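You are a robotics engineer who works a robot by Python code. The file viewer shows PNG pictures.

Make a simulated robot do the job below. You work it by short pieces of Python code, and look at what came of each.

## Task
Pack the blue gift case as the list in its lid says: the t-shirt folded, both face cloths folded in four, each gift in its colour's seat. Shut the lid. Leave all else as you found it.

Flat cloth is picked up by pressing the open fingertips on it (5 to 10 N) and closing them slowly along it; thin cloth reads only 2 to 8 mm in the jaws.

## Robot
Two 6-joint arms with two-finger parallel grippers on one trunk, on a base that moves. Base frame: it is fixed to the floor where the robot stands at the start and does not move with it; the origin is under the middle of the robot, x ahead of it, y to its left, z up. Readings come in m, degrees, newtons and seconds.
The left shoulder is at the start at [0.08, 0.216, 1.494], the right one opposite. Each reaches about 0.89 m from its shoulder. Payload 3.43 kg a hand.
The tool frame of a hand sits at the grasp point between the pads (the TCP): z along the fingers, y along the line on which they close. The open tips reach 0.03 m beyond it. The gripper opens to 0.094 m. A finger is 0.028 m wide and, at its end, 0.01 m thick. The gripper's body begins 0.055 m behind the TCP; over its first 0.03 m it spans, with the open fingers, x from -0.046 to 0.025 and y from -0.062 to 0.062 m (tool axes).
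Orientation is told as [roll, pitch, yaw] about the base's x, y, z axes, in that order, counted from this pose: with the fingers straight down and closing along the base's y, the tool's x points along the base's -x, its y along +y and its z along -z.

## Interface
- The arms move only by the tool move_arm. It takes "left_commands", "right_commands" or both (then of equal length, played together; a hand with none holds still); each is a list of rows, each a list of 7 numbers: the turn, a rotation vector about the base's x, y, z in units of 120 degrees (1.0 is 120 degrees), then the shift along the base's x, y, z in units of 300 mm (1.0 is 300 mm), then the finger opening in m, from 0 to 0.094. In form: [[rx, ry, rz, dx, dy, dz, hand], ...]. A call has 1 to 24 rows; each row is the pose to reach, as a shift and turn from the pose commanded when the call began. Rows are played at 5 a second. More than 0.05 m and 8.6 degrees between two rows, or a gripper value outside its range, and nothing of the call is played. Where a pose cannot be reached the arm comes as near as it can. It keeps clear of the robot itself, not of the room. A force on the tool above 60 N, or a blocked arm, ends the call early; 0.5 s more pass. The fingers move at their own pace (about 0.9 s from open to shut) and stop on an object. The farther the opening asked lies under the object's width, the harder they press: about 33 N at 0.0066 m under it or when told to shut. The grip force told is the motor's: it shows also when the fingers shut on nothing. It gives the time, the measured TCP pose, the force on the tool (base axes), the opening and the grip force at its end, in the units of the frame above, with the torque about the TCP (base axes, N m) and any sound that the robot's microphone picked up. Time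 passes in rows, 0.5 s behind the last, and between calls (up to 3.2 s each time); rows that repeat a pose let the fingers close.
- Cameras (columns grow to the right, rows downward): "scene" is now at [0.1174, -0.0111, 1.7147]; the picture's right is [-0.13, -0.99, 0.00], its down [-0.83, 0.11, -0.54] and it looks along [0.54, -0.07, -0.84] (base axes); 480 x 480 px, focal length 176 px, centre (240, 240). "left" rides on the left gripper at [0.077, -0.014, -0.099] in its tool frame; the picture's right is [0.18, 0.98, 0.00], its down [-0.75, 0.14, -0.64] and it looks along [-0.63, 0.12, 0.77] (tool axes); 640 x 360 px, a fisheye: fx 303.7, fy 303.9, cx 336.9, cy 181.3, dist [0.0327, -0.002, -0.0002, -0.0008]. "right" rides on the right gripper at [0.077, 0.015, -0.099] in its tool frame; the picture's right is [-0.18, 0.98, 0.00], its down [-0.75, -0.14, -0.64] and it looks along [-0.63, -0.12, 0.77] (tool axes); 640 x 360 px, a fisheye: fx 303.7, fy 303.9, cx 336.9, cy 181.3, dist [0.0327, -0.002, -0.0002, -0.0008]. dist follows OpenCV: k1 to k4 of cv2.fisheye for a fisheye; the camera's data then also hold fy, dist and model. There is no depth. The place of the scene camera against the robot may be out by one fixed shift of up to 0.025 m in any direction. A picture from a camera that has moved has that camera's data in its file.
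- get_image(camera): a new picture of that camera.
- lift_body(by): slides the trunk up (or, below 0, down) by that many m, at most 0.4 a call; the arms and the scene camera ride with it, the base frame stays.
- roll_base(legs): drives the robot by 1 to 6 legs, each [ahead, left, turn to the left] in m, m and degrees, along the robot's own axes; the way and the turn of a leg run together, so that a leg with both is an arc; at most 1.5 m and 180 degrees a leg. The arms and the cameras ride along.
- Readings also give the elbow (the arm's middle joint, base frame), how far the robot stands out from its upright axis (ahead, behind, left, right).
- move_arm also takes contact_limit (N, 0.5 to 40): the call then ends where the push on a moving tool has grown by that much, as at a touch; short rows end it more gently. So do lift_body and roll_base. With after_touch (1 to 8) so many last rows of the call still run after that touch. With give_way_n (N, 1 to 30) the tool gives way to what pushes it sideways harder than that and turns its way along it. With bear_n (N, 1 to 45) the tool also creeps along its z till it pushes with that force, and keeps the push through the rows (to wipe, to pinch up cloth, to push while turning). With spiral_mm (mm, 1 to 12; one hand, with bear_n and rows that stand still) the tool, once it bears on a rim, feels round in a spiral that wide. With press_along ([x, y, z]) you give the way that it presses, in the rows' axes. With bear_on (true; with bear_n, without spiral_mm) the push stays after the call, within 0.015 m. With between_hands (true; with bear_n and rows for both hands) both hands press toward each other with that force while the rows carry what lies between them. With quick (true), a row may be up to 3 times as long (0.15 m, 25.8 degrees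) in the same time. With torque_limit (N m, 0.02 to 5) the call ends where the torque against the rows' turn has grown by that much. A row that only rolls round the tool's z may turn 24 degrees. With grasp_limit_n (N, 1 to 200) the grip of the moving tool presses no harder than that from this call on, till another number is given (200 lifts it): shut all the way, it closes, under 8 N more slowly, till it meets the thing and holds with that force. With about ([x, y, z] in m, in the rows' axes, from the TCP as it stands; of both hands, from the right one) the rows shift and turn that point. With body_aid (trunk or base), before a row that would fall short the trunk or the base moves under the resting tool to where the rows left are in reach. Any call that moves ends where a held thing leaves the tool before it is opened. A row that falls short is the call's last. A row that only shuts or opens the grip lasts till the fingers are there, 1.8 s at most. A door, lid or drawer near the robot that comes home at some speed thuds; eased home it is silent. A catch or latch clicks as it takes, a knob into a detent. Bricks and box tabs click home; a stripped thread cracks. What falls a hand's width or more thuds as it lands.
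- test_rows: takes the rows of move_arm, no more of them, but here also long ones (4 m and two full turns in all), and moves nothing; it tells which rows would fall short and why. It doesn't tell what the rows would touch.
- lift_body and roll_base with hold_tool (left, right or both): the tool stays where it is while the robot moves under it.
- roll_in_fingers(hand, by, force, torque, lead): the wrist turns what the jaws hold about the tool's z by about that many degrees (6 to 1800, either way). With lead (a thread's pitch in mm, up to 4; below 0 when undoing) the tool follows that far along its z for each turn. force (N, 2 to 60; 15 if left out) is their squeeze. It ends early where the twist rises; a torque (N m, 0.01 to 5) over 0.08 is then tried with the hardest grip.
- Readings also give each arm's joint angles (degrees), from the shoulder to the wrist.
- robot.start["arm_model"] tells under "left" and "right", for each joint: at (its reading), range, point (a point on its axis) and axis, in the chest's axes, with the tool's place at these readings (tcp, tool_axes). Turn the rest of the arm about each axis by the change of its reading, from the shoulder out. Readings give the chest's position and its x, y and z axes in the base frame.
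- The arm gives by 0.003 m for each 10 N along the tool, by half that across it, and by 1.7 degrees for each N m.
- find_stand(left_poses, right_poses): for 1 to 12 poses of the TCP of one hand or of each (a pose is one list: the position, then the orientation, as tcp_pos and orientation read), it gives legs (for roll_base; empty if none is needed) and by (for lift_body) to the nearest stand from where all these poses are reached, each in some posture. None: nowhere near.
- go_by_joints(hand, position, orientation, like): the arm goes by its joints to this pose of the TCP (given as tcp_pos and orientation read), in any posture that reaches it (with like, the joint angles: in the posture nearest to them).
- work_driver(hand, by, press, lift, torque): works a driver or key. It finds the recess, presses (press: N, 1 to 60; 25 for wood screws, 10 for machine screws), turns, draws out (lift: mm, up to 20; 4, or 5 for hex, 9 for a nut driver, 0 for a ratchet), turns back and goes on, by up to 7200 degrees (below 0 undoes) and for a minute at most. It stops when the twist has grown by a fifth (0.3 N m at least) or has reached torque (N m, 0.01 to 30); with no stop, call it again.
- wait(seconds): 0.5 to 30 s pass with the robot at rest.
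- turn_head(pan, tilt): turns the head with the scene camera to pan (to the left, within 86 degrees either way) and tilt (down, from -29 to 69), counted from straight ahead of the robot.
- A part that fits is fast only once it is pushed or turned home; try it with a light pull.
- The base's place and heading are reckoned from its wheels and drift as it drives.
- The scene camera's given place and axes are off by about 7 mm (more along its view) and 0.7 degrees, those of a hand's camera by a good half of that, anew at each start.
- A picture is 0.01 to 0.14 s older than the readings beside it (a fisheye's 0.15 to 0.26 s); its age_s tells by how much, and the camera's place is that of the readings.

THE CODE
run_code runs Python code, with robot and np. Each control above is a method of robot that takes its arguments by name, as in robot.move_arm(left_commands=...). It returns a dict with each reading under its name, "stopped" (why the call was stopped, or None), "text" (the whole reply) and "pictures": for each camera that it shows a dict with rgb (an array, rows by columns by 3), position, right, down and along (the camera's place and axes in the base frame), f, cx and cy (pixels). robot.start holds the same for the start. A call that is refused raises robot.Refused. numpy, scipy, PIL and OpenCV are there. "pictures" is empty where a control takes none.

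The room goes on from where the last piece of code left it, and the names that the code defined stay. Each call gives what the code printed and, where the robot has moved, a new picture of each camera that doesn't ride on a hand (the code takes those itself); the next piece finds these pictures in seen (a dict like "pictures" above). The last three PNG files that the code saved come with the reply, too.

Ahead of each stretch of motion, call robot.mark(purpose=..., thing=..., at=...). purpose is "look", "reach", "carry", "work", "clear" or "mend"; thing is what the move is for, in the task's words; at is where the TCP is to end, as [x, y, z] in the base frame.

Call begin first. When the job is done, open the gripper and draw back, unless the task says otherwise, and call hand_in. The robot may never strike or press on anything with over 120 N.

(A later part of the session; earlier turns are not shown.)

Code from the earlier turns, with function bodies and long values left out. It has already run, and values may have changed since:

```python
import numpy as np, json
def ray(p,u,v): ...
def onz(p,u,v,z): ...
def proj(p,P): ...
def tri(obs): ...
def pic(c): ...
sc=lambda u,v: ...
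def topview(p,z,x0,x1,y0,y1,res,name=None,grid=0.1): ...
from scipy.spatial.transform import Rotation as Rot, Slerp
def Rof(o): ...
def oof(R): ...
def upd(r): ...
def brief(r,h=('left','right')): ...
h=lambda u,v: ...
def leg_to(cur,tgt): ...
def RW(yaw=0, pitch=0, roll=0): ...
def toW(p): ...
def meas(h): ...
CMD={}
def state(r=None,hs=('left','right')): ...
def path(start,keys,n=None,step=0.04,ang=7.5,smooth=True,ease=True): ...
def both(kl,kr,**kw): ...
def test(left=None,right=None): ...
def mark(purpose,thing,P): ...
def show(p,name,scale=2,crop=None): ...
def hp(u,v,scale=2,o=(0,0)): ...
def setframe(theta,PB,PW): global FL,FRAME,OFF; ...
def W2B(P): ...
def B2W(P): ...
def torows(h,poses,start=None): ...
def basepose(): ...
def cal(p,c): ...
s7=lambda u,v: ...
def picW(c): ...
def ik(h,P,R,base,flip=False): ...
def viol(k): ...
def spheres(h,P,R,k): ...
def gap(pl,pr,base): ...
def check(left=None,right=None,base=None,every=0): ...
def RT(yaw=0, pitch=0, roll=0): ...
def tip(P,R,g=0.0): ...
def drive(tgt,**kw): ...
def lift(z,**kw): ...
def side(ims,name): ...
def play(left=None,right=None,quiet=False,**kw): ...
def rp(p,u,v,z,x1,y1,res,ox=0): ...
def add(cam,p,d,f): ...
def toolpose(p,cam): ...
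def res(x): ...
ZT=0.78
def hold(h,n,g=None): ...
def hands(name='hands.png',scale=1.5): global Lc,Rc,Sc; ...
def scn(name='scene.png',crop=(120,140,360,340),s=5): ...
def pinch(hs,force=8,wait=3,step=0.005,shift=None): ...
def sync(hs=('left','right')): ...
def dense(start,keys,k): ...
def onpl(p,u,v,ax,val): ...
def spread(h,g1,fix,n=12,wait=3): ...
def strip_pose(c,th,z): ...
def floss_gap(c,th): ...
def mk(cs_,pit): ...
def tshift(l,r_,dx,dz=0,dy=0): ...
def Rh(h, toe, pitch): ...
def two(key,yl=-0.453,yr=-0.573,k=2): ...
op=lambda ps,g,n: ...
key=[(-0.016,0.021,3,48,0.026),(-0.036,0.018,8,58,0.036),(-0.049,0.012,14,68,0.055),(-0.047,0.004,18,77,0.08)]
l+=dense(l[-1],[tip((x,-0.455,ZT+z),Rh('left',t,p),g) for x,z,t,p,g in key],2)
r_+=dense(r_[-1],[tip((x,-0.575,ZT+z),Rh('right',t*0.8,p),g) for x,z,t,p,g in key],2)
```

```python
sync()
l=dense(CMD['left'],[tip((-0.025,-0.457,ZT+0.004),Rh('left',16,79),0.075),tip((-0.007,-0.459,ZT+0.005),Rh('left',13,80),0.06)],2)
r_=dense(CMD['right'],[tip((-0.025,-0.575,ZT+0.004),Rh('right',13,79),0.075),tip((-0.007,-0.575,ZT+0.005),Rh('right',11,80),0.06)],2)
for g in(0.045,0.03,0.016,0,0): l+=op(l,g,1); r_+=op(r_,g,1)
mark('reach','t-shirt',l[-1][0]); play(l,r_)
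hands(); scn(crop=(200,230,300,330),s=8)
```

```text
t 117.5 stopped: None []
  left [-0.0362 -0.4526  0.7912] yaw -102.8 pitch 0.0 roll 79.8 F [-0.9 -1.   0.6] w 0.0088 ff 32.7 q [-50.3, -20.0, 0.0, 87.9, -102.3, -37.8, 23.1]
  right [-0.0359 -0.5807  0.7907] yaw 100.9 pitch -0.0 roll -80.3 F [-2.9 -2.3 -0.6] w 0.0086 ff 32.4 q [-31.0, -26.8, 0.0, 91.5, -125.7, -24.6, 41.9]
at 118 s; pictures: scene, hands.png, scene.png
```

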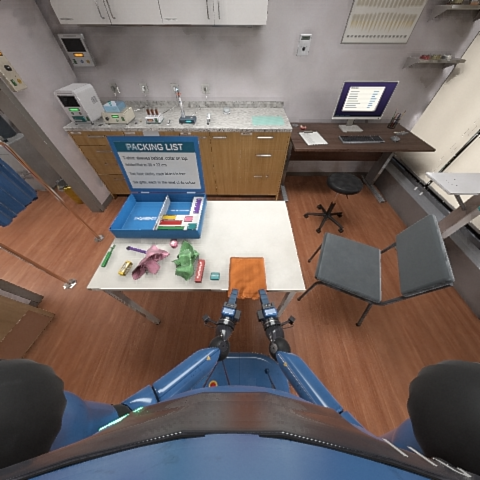

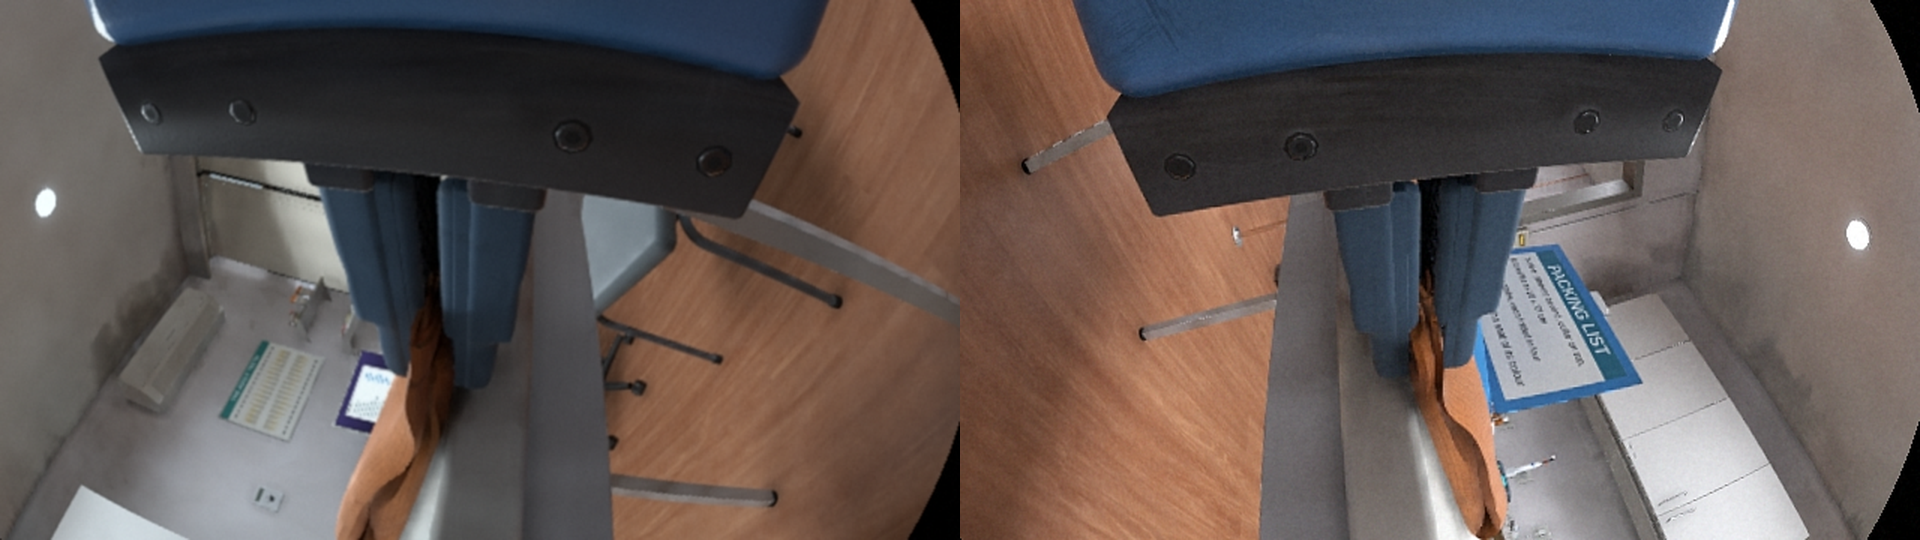

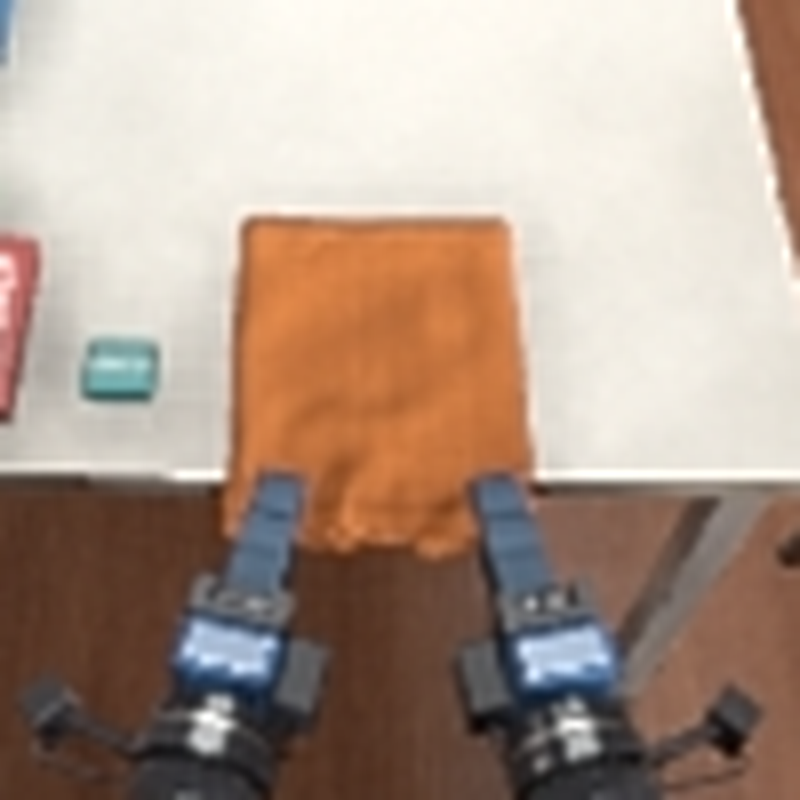

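```python
sync()
def tips_(h): p,R,g=CMD[h]; return p+0.03*R[:,2]
G={h:(tips_(h),CMD[h][1]) for h in('left','right')}; mid=(G['left'][0]+G['right'][0])/2; print(mid)
def pair(x,y,z,pit,g=0.0,yaw=0):
    out=[]; Q=Rot.from_euler('z',yaw,degrees=True).as_matrix()@Rot.from_euler('y',80-pit,degrees=True).as_matrix()
    for h in('left','right'): out.append(tip(np.array([x,y,z])+Q@(G[h][0]-mid),Q@G[h][1],g))
    return out
def pairpath(key,**kw):
    K=[pair(*k) for k in key]; return both([k[0] for k in K],[k[1] for k in K],**kw)
y=mid[1]
l,r_=pairpath([(-0.004,y,0.82,74),(0.03,y,0.885,60),(0.11,y,0.96,48),(0.16,y,1.07,42)],step=0.02)
check(l,r_,every=4); mark('carry','t-shirt',l[-1][0]); play(l,r_)
hands(); scn(crop=(180,180,320,320),s=6)
```

```text
[-0.0071004  -0.51711627  0.78576639]
0 [-0.04 -0.45  0.81] [-50. -21.  94. -87. -36. 166.] 0.521 | [-0.04 -0.58  0.81] [ -30.  -28.   97.   67.  -21. -151.] 0.507 gap 0.066 el z 0.98 1.00
4 [-0.01 -0.45  0.88] [-42. -22. 114.  43. -39.  38.] 0.432 | [-0.01 -0.58  0.88] [-24. -28. 118. -25. -27. -59.] 0.413 gap 0.066 el z 0.98 1.00
8 [ 0.05 -0.45  0.94] [-31.  -9. 122.  14. -61.  67.] 0.395 | [ 0.05 -0.58  0.94] [-17. -15. 127.  -3. -58. -80.] 0.373 gap 0.066 el z 0.97 0.97
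12 [ 0.11 -0.45  1.01] [-25.   7. 122.   6. -82.  74.] 0.397 | [ 0.11 -0.58  1.01] [-13.   3. 126.   1. -82. -83.] 0.374 gap 0.066 el z 0.98 0.97
16 [ 0.14 -0.45  1.08] [-22.  19. 121.   3. -97.  76.] 0.401 | [ 0.14 -0.58  1.08] [-12.  16. 126.   3. -98. -83.] 0.379 gap 0.066 el z 1.00 1.00
17 [ 0.14 -0.45  1.09] [ -22.   22.  121.    2. -100.   76.] 0.403 | [ 0.14 -0.58  1.09] [ -11.   19.  125.    3. -101.  -83.] 0.38 gap 0.066 el z 1.01 1.00
worst violation L -1.8 R 1.9, gap 0.066
t 122.2 stopped: None []
  left [ 0.1401 -0.4534  1.0913] yaw -100.5 pitch 7.9 roll 42.5 F [-1.5 -0.4 -1.2] w 0.0086 ff 31.2 q [-22.1, 21.7, 0.0, 120.9, -2.1, -99.5, -76.5]
  right [ 0.1404 -0.5806  1.0908] yaw 98.6 pitch 6.5 roll -42.4 F [-1.2 -1.4 -2.8] w 0.0084 ff 31.4 q [-11.6, 19.2, 0.0, 125.3, 2.9, -101.8, -82.9]
at 122 s; pictures: scene, hands.png, scene.png
```

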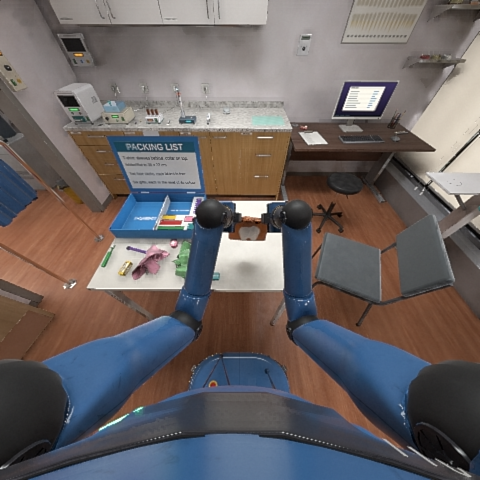

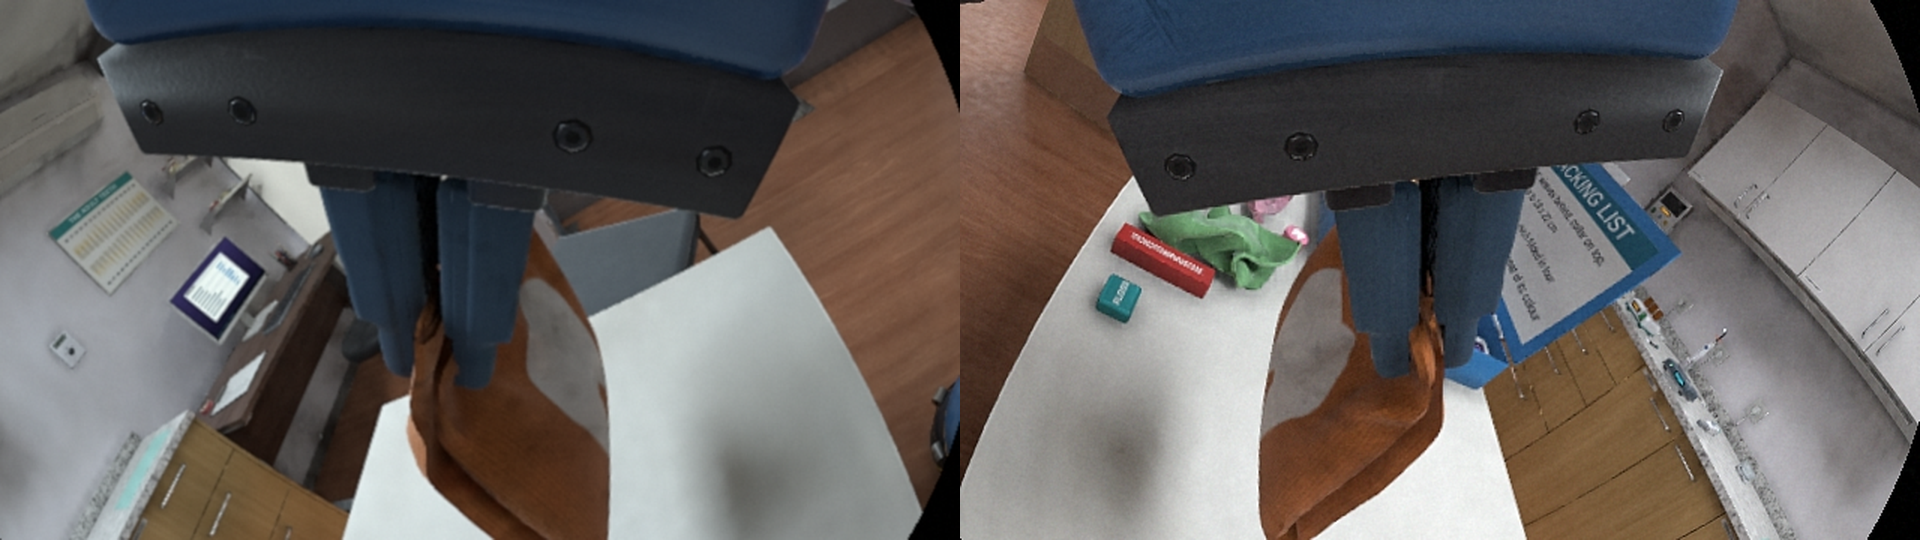

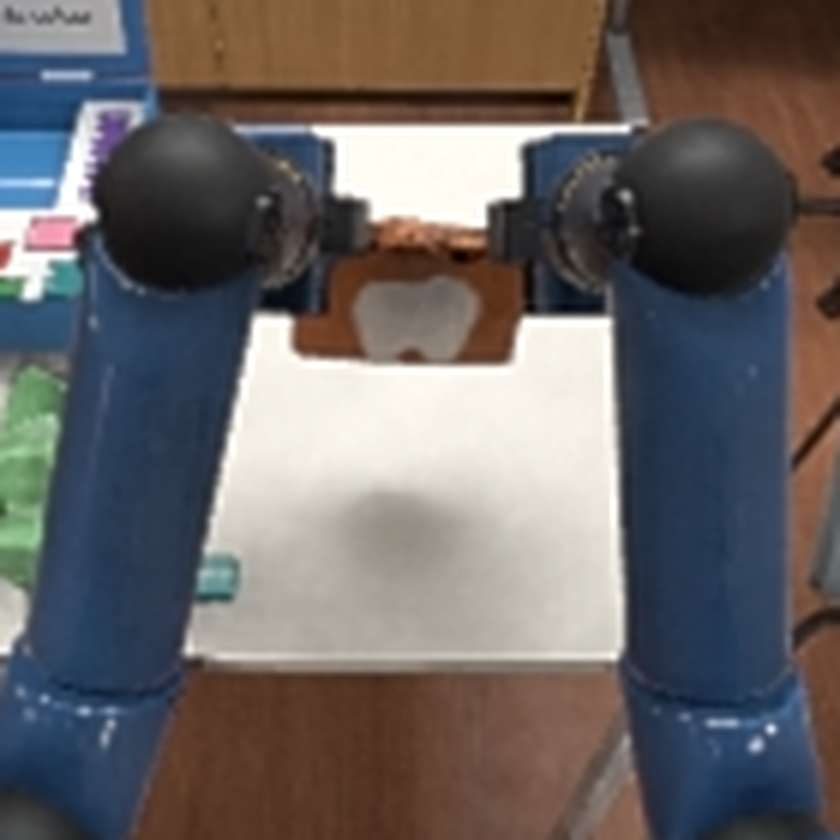

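```python
mark('carry','t-shirt',[0.32,0.17,1.09])
drive([-0.29,0.13,0]); state()
hands(); scn(crop=(150,150,370,320),s=6)
side([topview(Sc,ZT,-0.05,0.7,-0.4,0.35,0.001,None,0.05),topview(Sc,0.85,-0.05,0.7,-0.4,0.35,0.001,None,0.05)],'a.png')
```

```text
leg [0.144 0.606 0.051] None base [-0.286  0.139 -0.654  1.334] [0.61, 0.39, 0.32, 0.37]
  left [0.2893 0.1554 1.0915] yaw -101.1 pitch 8.0 roll 42.6 F [-2.8 -1.5  0.9] w 0.0086 ff 31.9 q [-22.0, 21.7, 0.0, 120.9, -2.1, -99.5, -76.5]
  right [0.2887 0.0277 1.0915] yaw 98.0 pitch 6.5 roll -42.4 F [-1.5 -2.2 -1.9] w 0.0084 ff 32.0 q [-11.5, 19.3, 0.0, 125.3, 2.9, -101.8, -82.9]
at 126 s; pictures: scene, hands.png, scene.png, a.png
```

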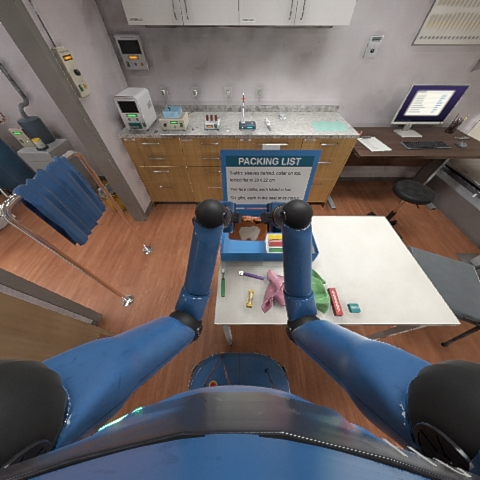

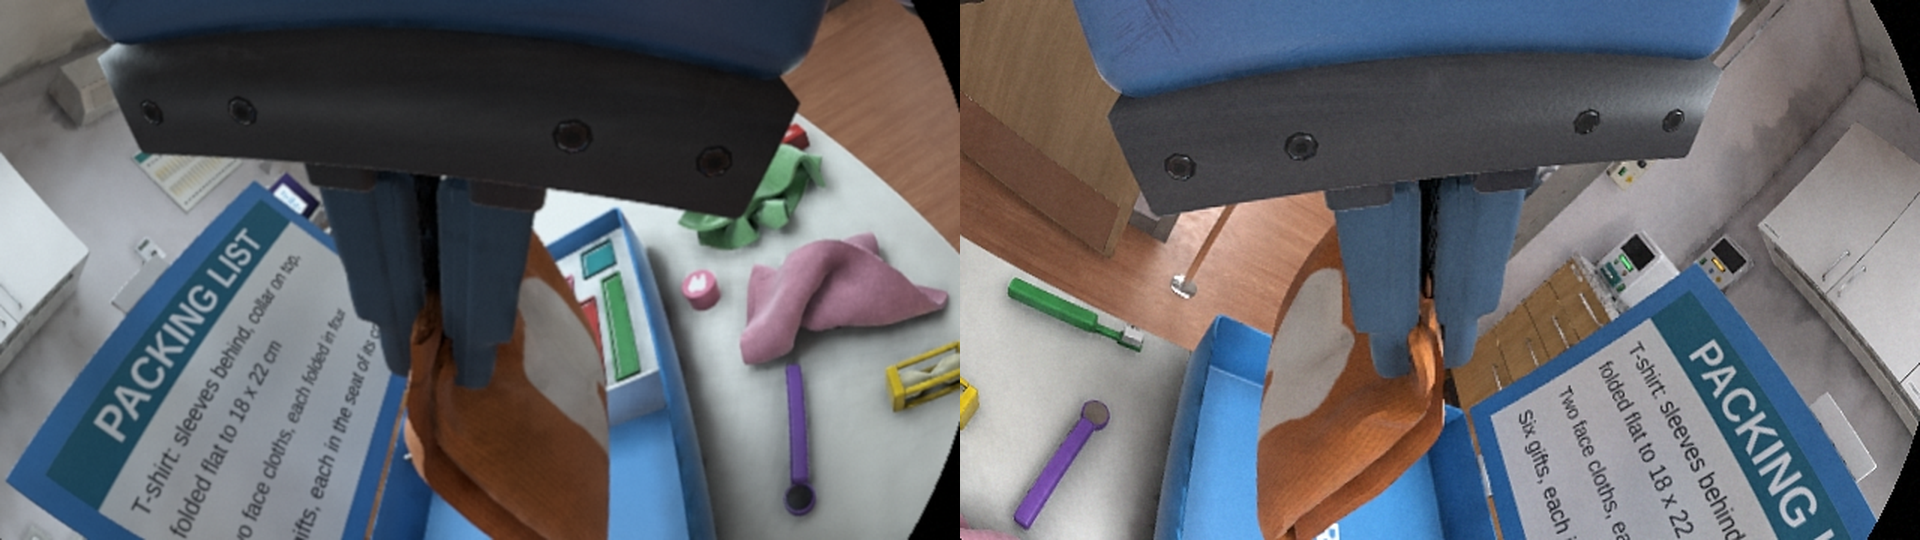

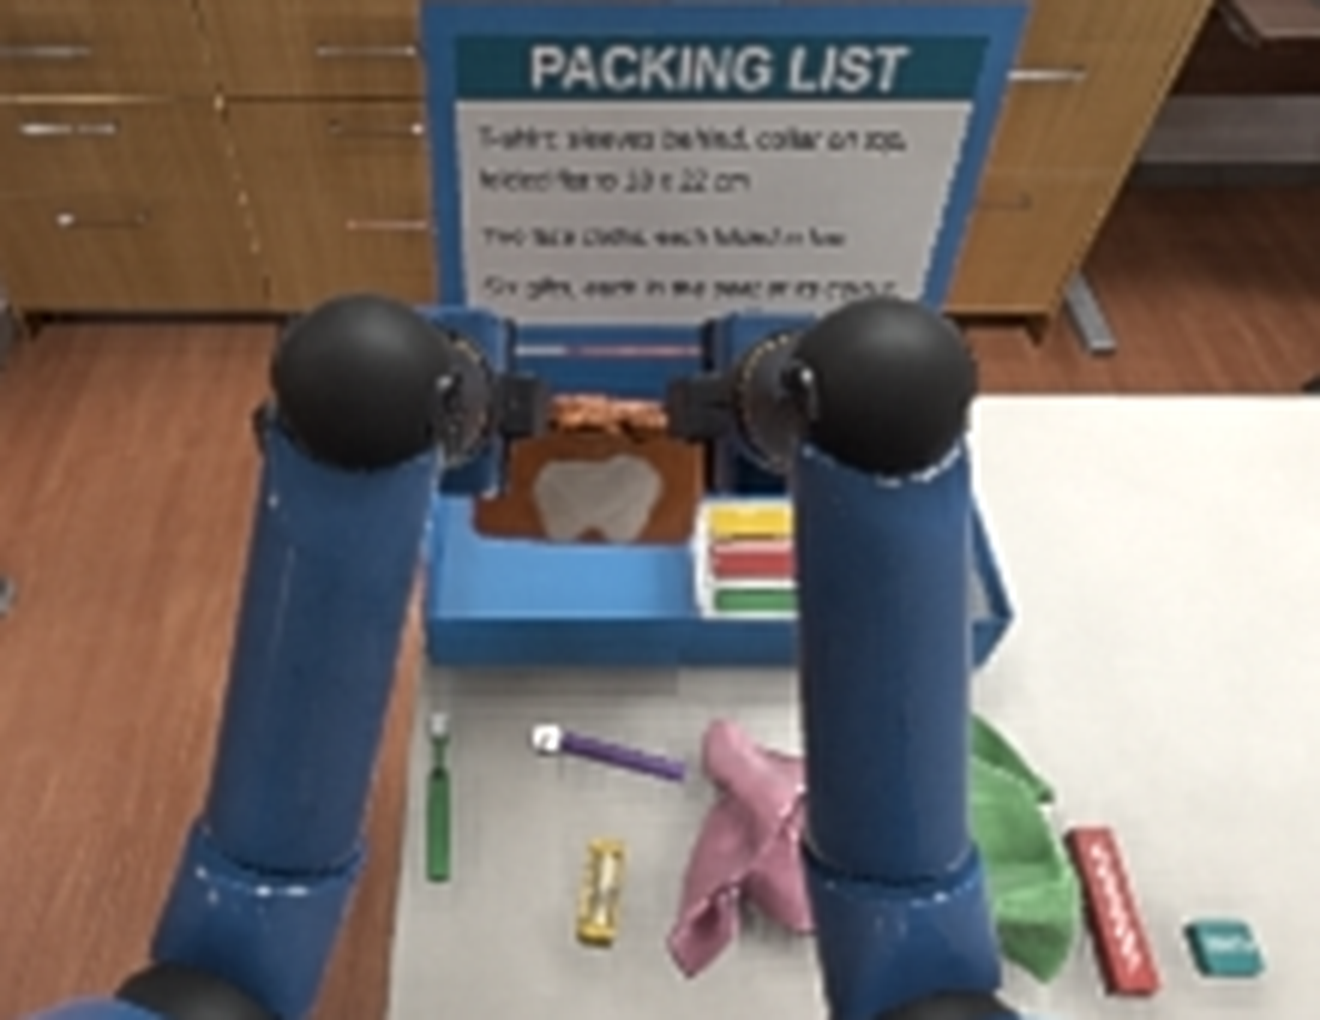

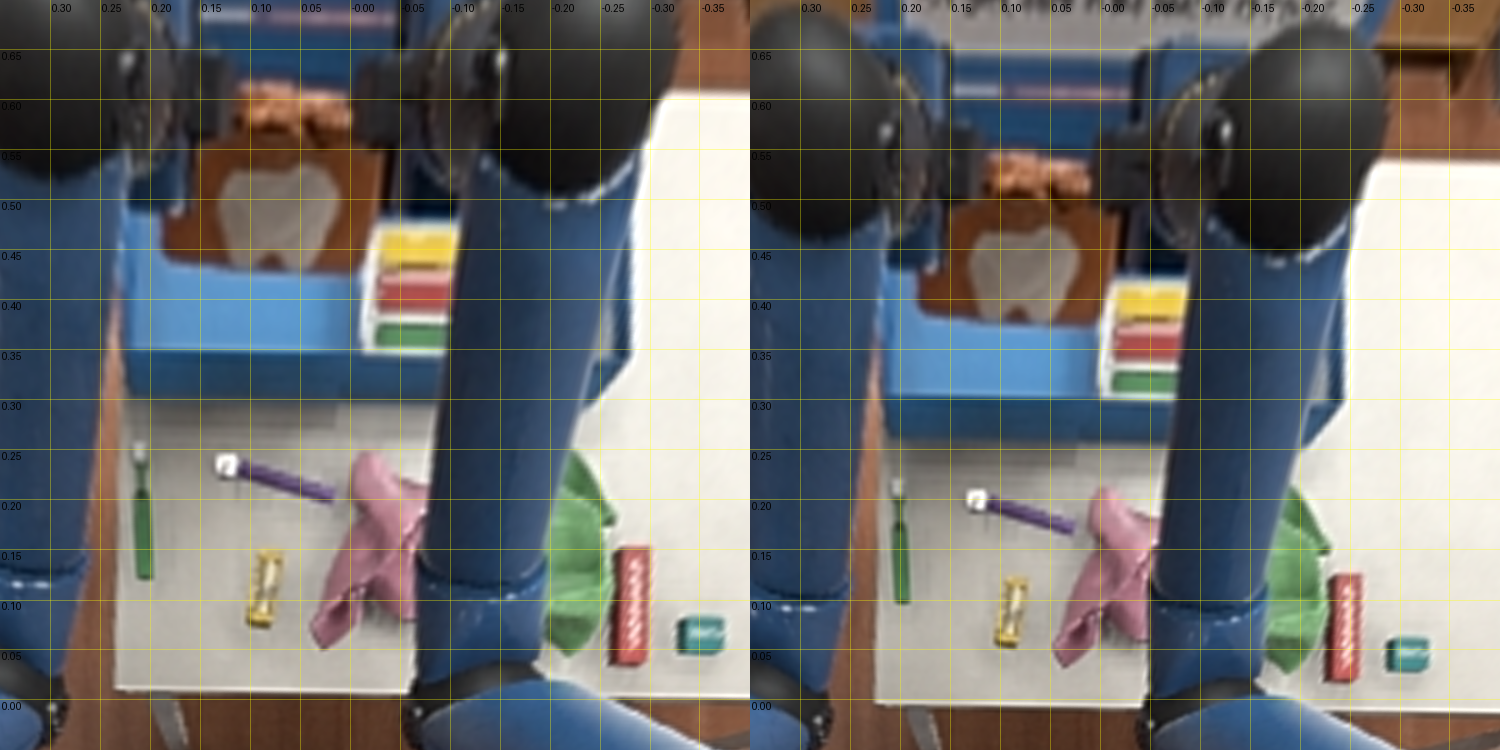

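```python
print('FL rim',onz(Rc,*hp(258,316,1.5),0.855).round(3),'FL floor',onz(Rc,*hp(251,366,1.5),0.784).round(3),'div floor',onz(Lc,*hp(668,410,1.5),0.784).round(3),onz(Lc,*hp(612,424,1.5),0.784).round(3),'FR rim',onz(Lc,*hp(620,208,1.5),0.855).round(3))
l,r_=pairpath([(0.338,0.11,1.085,42)],step=0.015)
mark('carry','t-shirt',[0.51,0.17,0.84]); play(l,r_)
lift(basepose()[3]-0.105); state()
hands(); scn(crop=(150,150,370,320),s=5)
l,r_=pairpath([(0.355,0.11,0.962,41),(0.43,0.11,0.895,37),(0.50,0.11,0.832,33),(0.525,0.11,0.812,32)],step=0.016)
check(l,r_,every=4); print(test(l,r_))
```

```text
FL rim [0.3   0.217 0.855] FL floor [0.322 0.218 0.784] div floor [0.315 0.    0.784] [ 0.371 -0.008  0.784] FR rim [ 0.289 -0.237  0.855]
t 127.5 stopped: None []
  left [0.319  0.1751 1.1069] yaw -100.2 pitch 8.0 roll 42.7 F [-1.5 -1.6  0.6] w 0.0086 ff 31.8 q [-18.3, 25.8, 0.0, 117.4, -0.2, -99.9, -78.2]
  right [0.3185 0.0463 1.1064] yaw 98.6 pitch 6.9 roll -43.0 F [-2.5 -1.9 -2.8] w 0.0084 ff 31.4 q [-13.0, 24.5, 0.0, 119.6, 2.4, -100.7, -82.1]
None base [-0.286  0.139 -0.66   1.23 ]
  left [0.3185 0.1741 1.0024] yaw -100.1 pitch 8.0 roll 42.4 F [-2.  -0.9  1.4] w 0.0086 ff 31.4 q [-18.3, 26.0, 0.0, 117.2, -0.1, -100.2, -78.1]
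  right [0.3185 0.046  1.0023] yaw 98.6 pitch 6.7 roll -42.9 F [-2.1 -0.8 -1.6] w 0.0084 ff 31.4 q [-13.0, 24.7, 0.0, 119.5, 2.4, -100.9, -82.2]
0 [0.33 0.17 0.99] [-18.  26. 115.  -0. -99.  78.] 0.429 | [0.33 0.05 0.99] [-13.  25. 117.   3. -99. -82.] 0.419 gap 0.067 el z 0.92 0.92
4 [0.37 0.17 0.95] [-16.  29. 102.  -2. -91.  79.] 0.485 | [0.37 0.05 0.95] [-11.  27. 104.   4. -91. -83.] 0.476 gap 0.066 el z 0.93 0.92
8 [0.43 0.17 0.91] [-14.  34.  84.  -4. -81.  81.] 0.554 | [0.43 0.05 0.91] [-10.  33.  86.   5. -82. -85.] 0.547 gap 0.066 el z 0.95 0.95
12 [0.48 0.17 0.86] [-12.  42.  62.  -6. -70.  83.] 0.621 | [0.48 0.05 0.86] [ -9.  41.  64.   6. -71. -87.] 0.615 gap 0.066 el z 0.99 0.98
15 [0.51 0.17 0.84] [-12.  51.  42.  -7. -60.  85.] 0.661 | [0.51 0.05 0.84] [ -9.  49.  46.   7. -62. -89.] 0.656 gap 0.066 el z 1.03 1.02
worst violation L -5.4 R -7.7, gap 0.066
every row is in reach
at 130 s; pictures: scene, hands.png, scene.png
```

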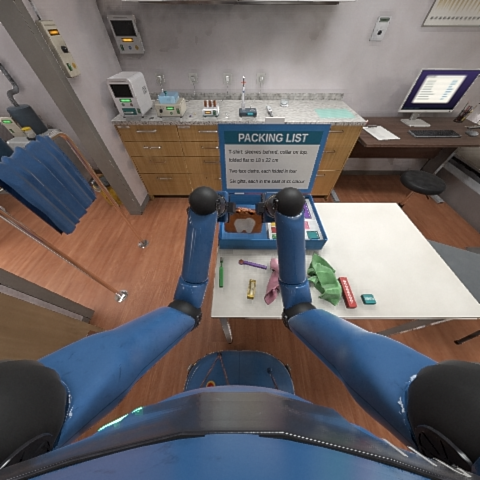

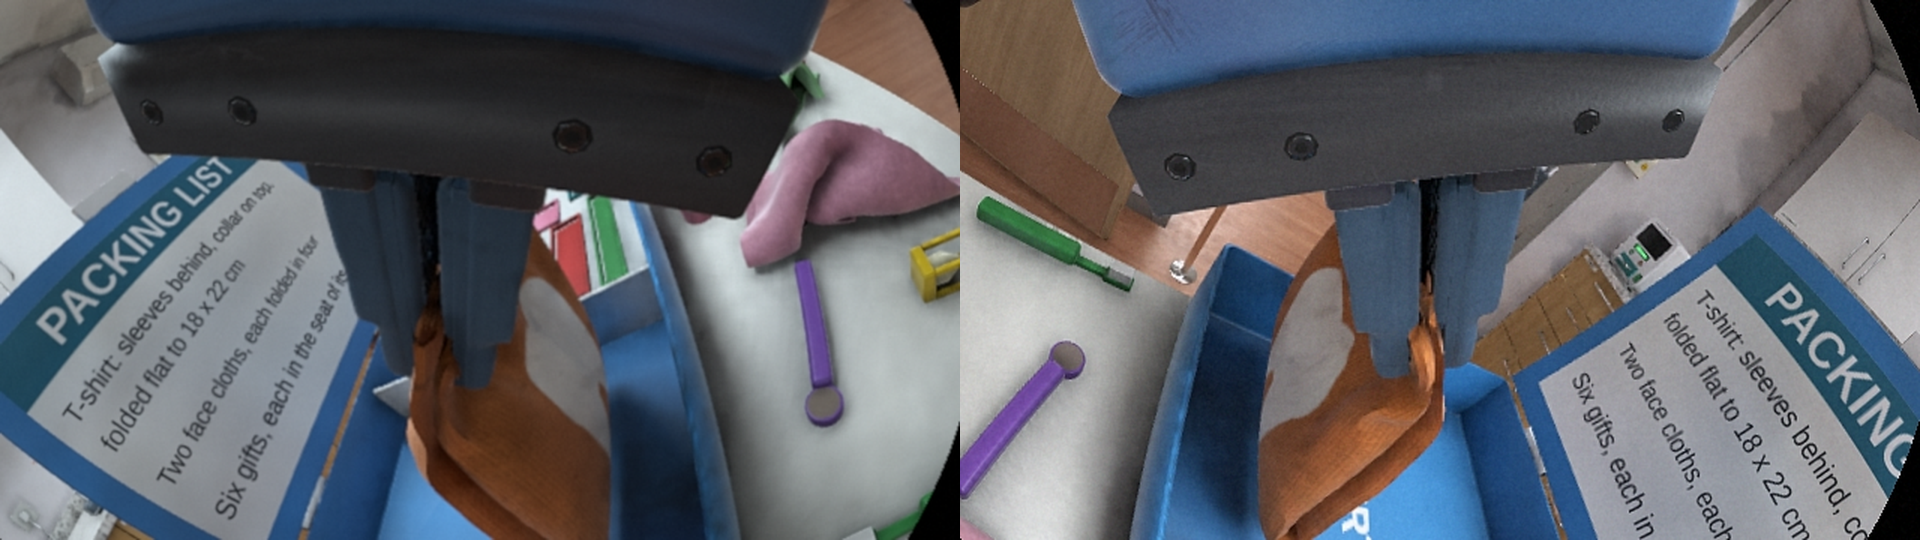

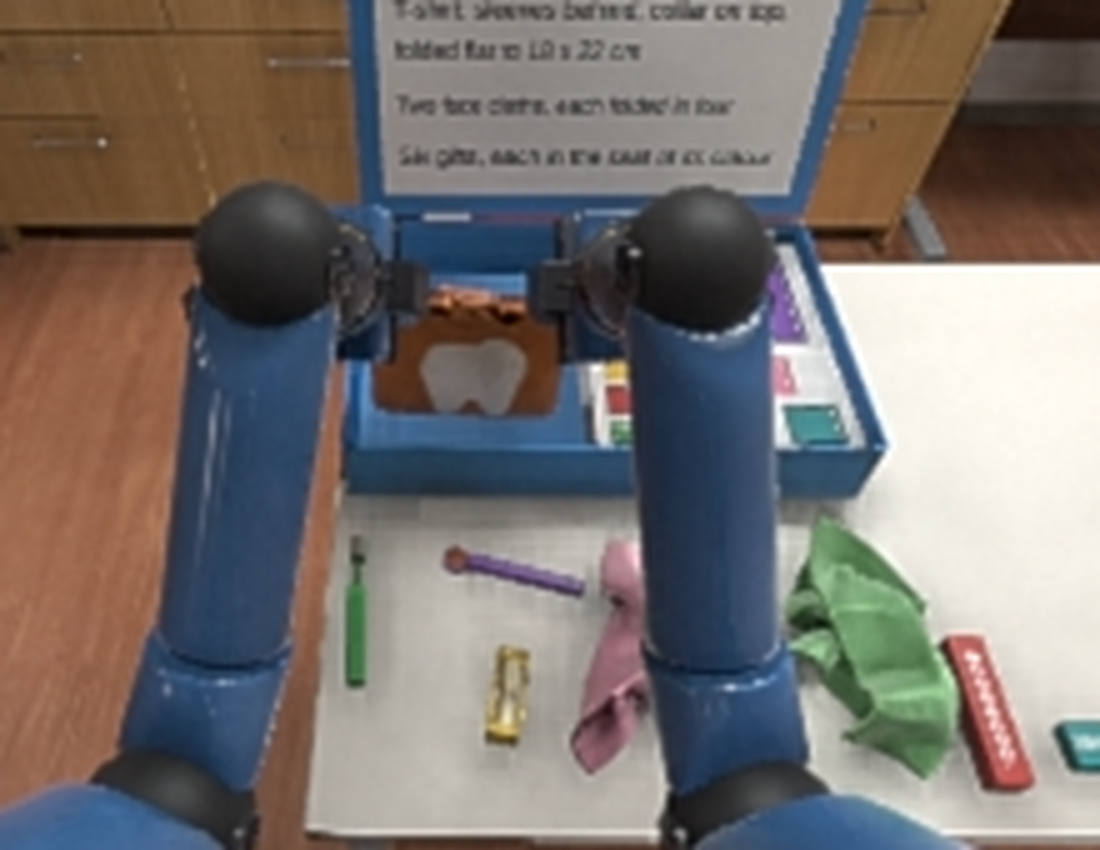

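```python
print('bottom',onz(Sc,150+465/5-.5,150+415/5-.5,0.803).round(3))
l,r_=pairpath([(0.338,0.11,0.962,40),(0.40,0.11,0.912,36),(0.475,0.11,0.85,31),(0.512,0.11,0.828,29)],step=0.016)
check(l,r_); mark('carry','t-shirt',l[-1][0]); play(l,r_)
hands(); scn(crop=(180,170,320,270),s=8)
```

```text
bottom [0.379 0.112 0.803]
worst violation L -9.2 R -11.5, gap 0.066
t 133.2 stopped: None []
  left [0.4981 0.1749 0.8532] yaw -98.2 pitch 9.6 roll 29.7 F [ 0.   0.  -1.2] w 0.0086 ff 31.5 q [-11.9, 49.6, 0.0, 48.3, 6.7, -67.5, -84.0]
  right [0.4977 0.0462 0.8522] yaw 96.9 pitch 8.4 roll -29.9 F [-2.2 -1.  -1.3] w 0.0084 ff 31.7 q [-8.7, 47.9, 0.0, 51.3, 7.2, -69.0, -87.4]
at 133 s; pictures: scene, hands.png, scene.png
```

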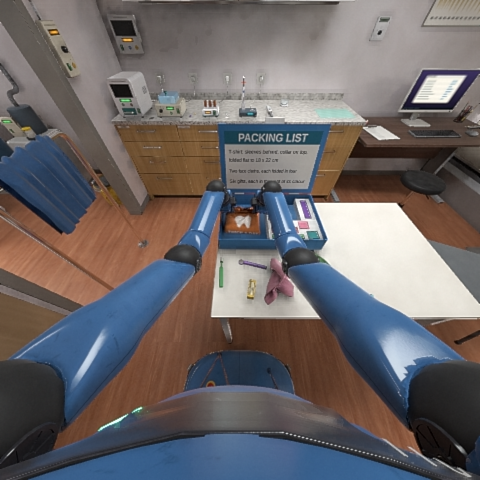

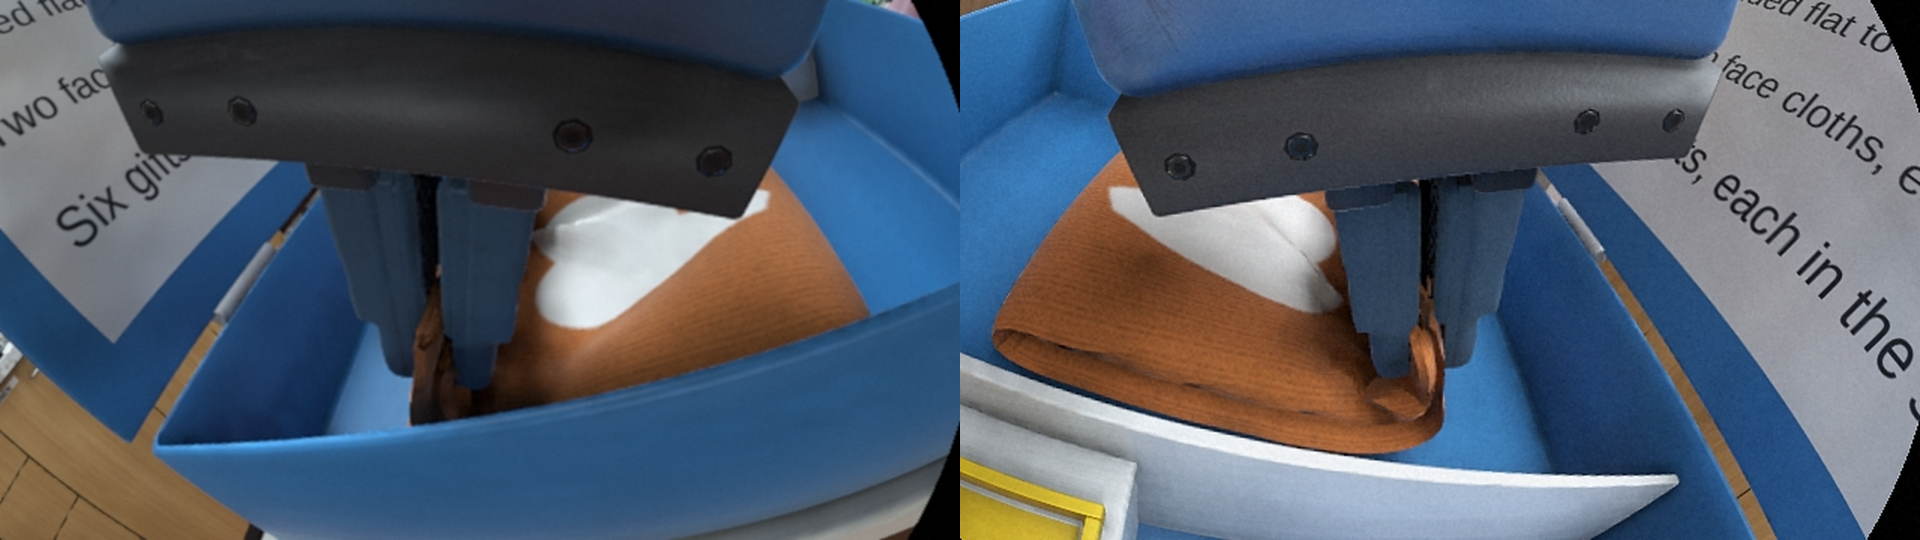

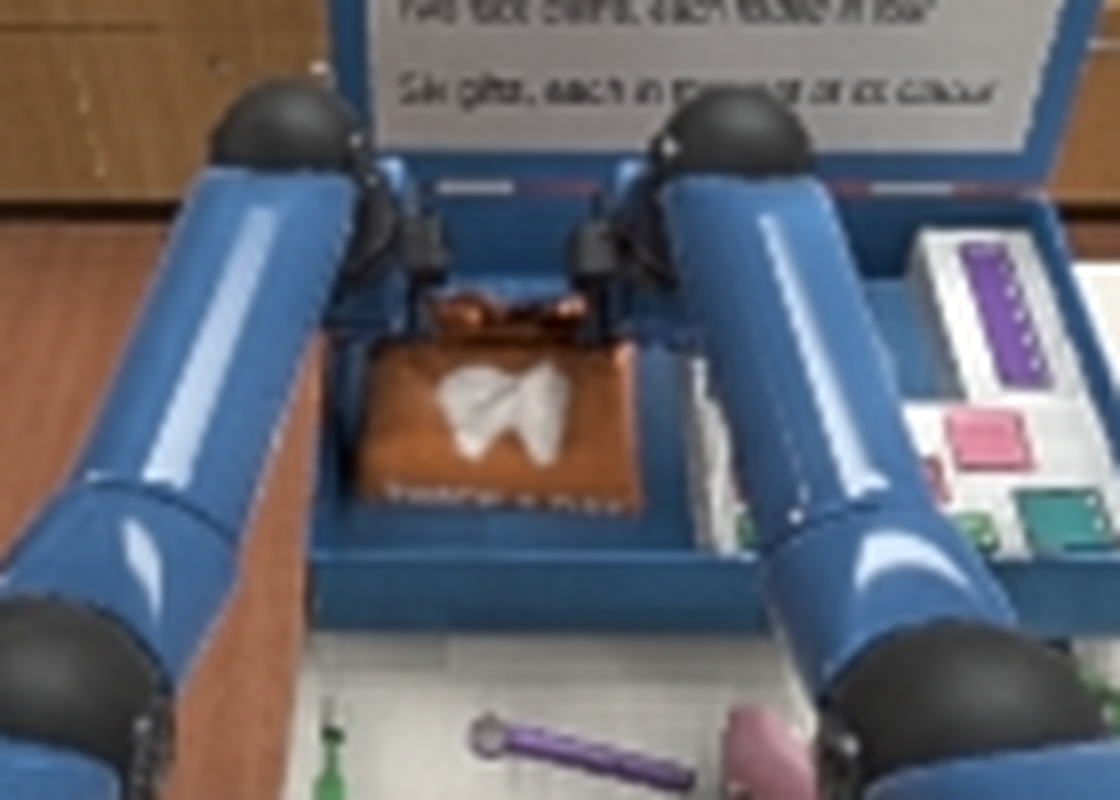

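```python
print('crease R',onz(Rc,*hp(34,340,1.5),0.795).round(3),'crease L',onz(Lc,*hp(868,315,1.5),0.797).round(3))
print('back floor',onz(Rc,*hp(591,470,1.5),0.784).round(3),onz(Rc,*hp(535,318,1.5),0.784).round(3),onz(Lc,*hp(327,432,1.5),0.784).round(3))
print('front floor',onz(Rc,*hp(98,93,1.5),0.784).round(3),onz(Lc,*hp(818,101,1.5),0.784).round(3))
print('rim BL',onz(Lc,*hp(157,443,1.5),0.855).round(3),'div top back',onz(Rc,*hp(717,478,1.5),0.85).round(3))
print('scene crease',onz(Sc,180+360/8-.5,170+503/8-.5,0.79).round(3),onz(Sc,180+640/8-.5,170+513/8-.5,0.79).round(3))
```

```text
crease R [0.381 0.033 0.795] crease L [0.384 0.176 0.797]
back floor [0.6   0.03  0.784] [0.6   0.129 0.784] [0.599 0.162 0.784]
front floor [0.306 0.223 0.784] [0.306 0.006 0.784]
rim BL [0.593 0.217 0.855] div top back [ 0.578 -0.012  0.85 ]
scene crease [0.392 0.198 0.79 ] [0.381 0.031 0.79 ]
at 133 s; pictures: none, as the robot has not moved
```

```python
mark('mend','t-shirt',[0.505,0.175,0.852])
l,r_=pairpath([(0.45,0.11,0.885,33),(0.365,0.11,0.972,39),(0.325,0.11,0.985,41),(0.298,0.11,0.978,42)],step=0.02)
check(l,r_); play(l,r_)
Sc=picW('scene'); scn('a.png',crop=(180,170,320,270),s=6)
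l,r_=pairpath([(0.303,0.11,0.958,41),(0.38,0.11,0.908,37),(0.47,0.11,0.85,32),(0.516,0.11,0.827,29)],step=0.017)
check(l,r_); play(l,r_)
hands(); scn(crop=(180,170,320,270),s=8)
```

```text
worst violation L -9.4 R -8.6, gap 0.066
t 136.6 stopped: None []
  left [0.2789 0.175  0.9994] yaw -99.9 pitch 7.9 roll 42.1 F [-2.6 -0.6 -0.2] w 0.0086 ff 30.9 q [-20.3, 21.7, 0.0, 124.8, -1.7, -103.7, -77.0]
  right [0.2787 0.0465 0.9987] yaw 98.3 pitch 6.9 roll -42.3 F [-1.1 -2.3 -1.6] w 0.0084 ff 31.5 q [-14.5, 20.3, 0.0, 127.0, 1.4, -104.6, -81.0]
worst violation L -7.9 R -10.2, gap 0.066
t 140.8 stopped: None []
  left [0.5024 0.1743 0.8527] yaw -98.4 pitch 9.7 roll 29.7 F [-2.7 -1.2  0.6] w 0.0086 ff 31.2 q [-11.8, 50.8, 0.0, 45.9, 7.0, -66.2, -84.5]
  right [0.502  0.0461 0.8512] yaw 97.2 pitch 8.5 roll -30.0 F [-1.7 -0.6 -1.2] w 0.0084 ff 32.0 q [-8.6, 49.0, 0.0, 49.1, 7.5, -67.8, -87.9]
at 141 s; pictures: scene, a.png, hands.png, scene.png
```

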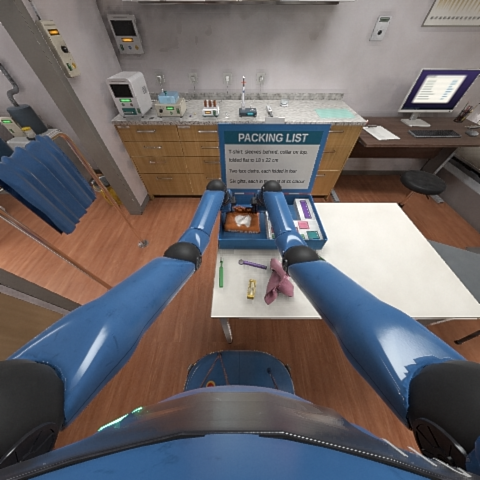

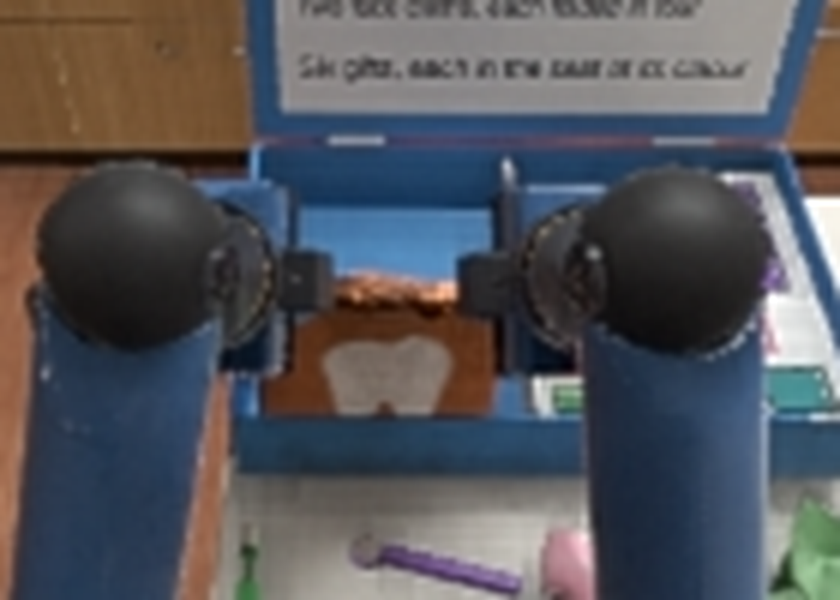

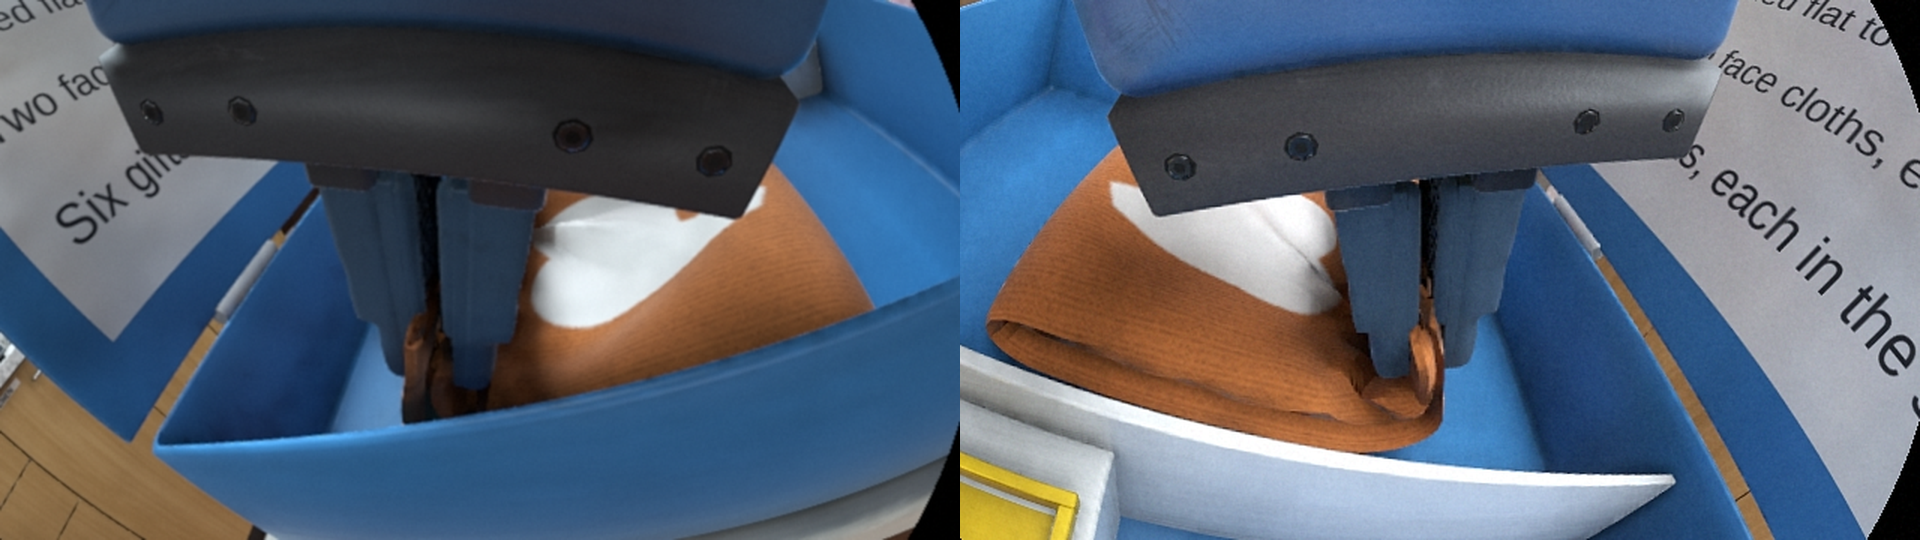

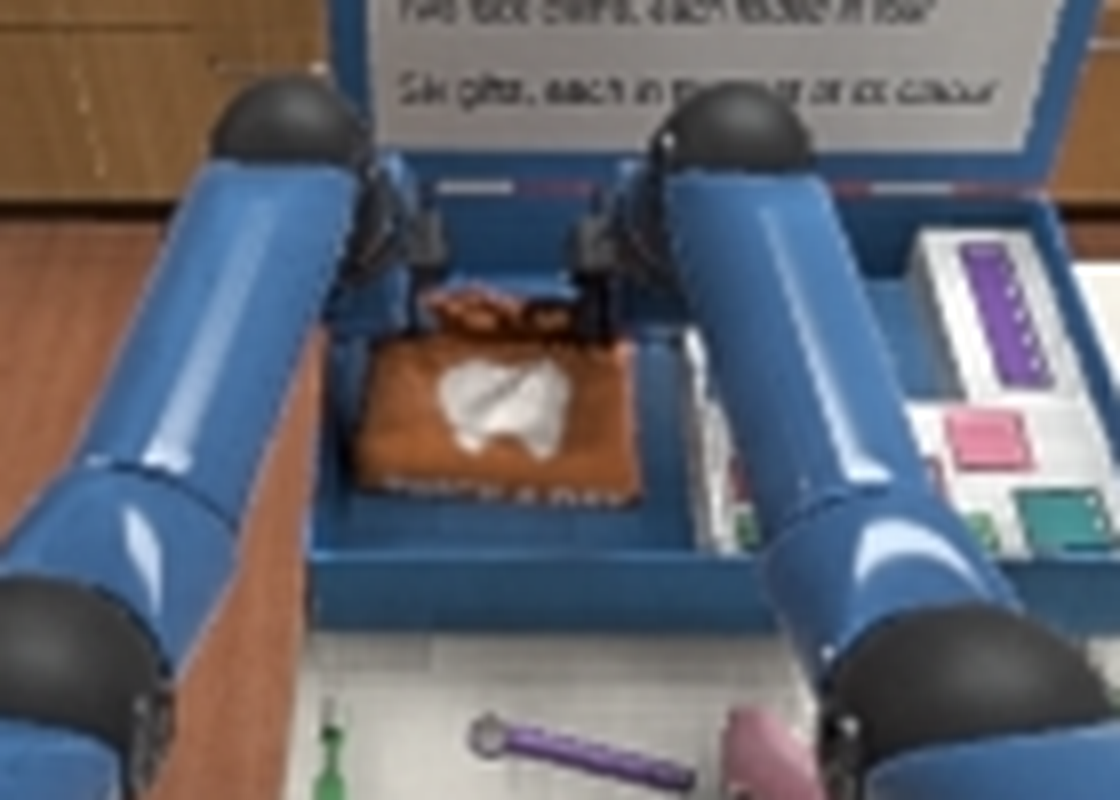

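```python
mark('mend','t-shirt',[0.465,0.175,0.853])
l,r_=pairpath([(0.478,0.11,0.827,26)],step=0.009)
play(l,r_)
hands(); scn(crop=(180,170,320,270),s=8)
print('scene crease',onz(Sc,180+360/8-.5,170+503/8-.5,0.79).round(3))
```

```text
t 142.4 stopped: None []
  left [0.4654 0.1748 0.8536] yaw -97.8 pitch 10.2 roll 26.7 F [0.2 0.1 1.3] w 0.0086 ff 31.3 q [-12.3, 44.3, 0.0, 59.3, 6.9, -75.9, -82.4]
  right [0.4646 0.0464 0.8522] yaw 96.3 pitch 8.9 roll -27.0 F [ 0.3 -1.5 -2. ] w 0.0084 ff 31.4 q [-9.1, 42.7, 0.0, 62.0, 7.1, -77.2, -85.6]
scene crease [0.392 0.198 0.79 ]
at 142 s; pictures: scene, hands.png, scene.png
```

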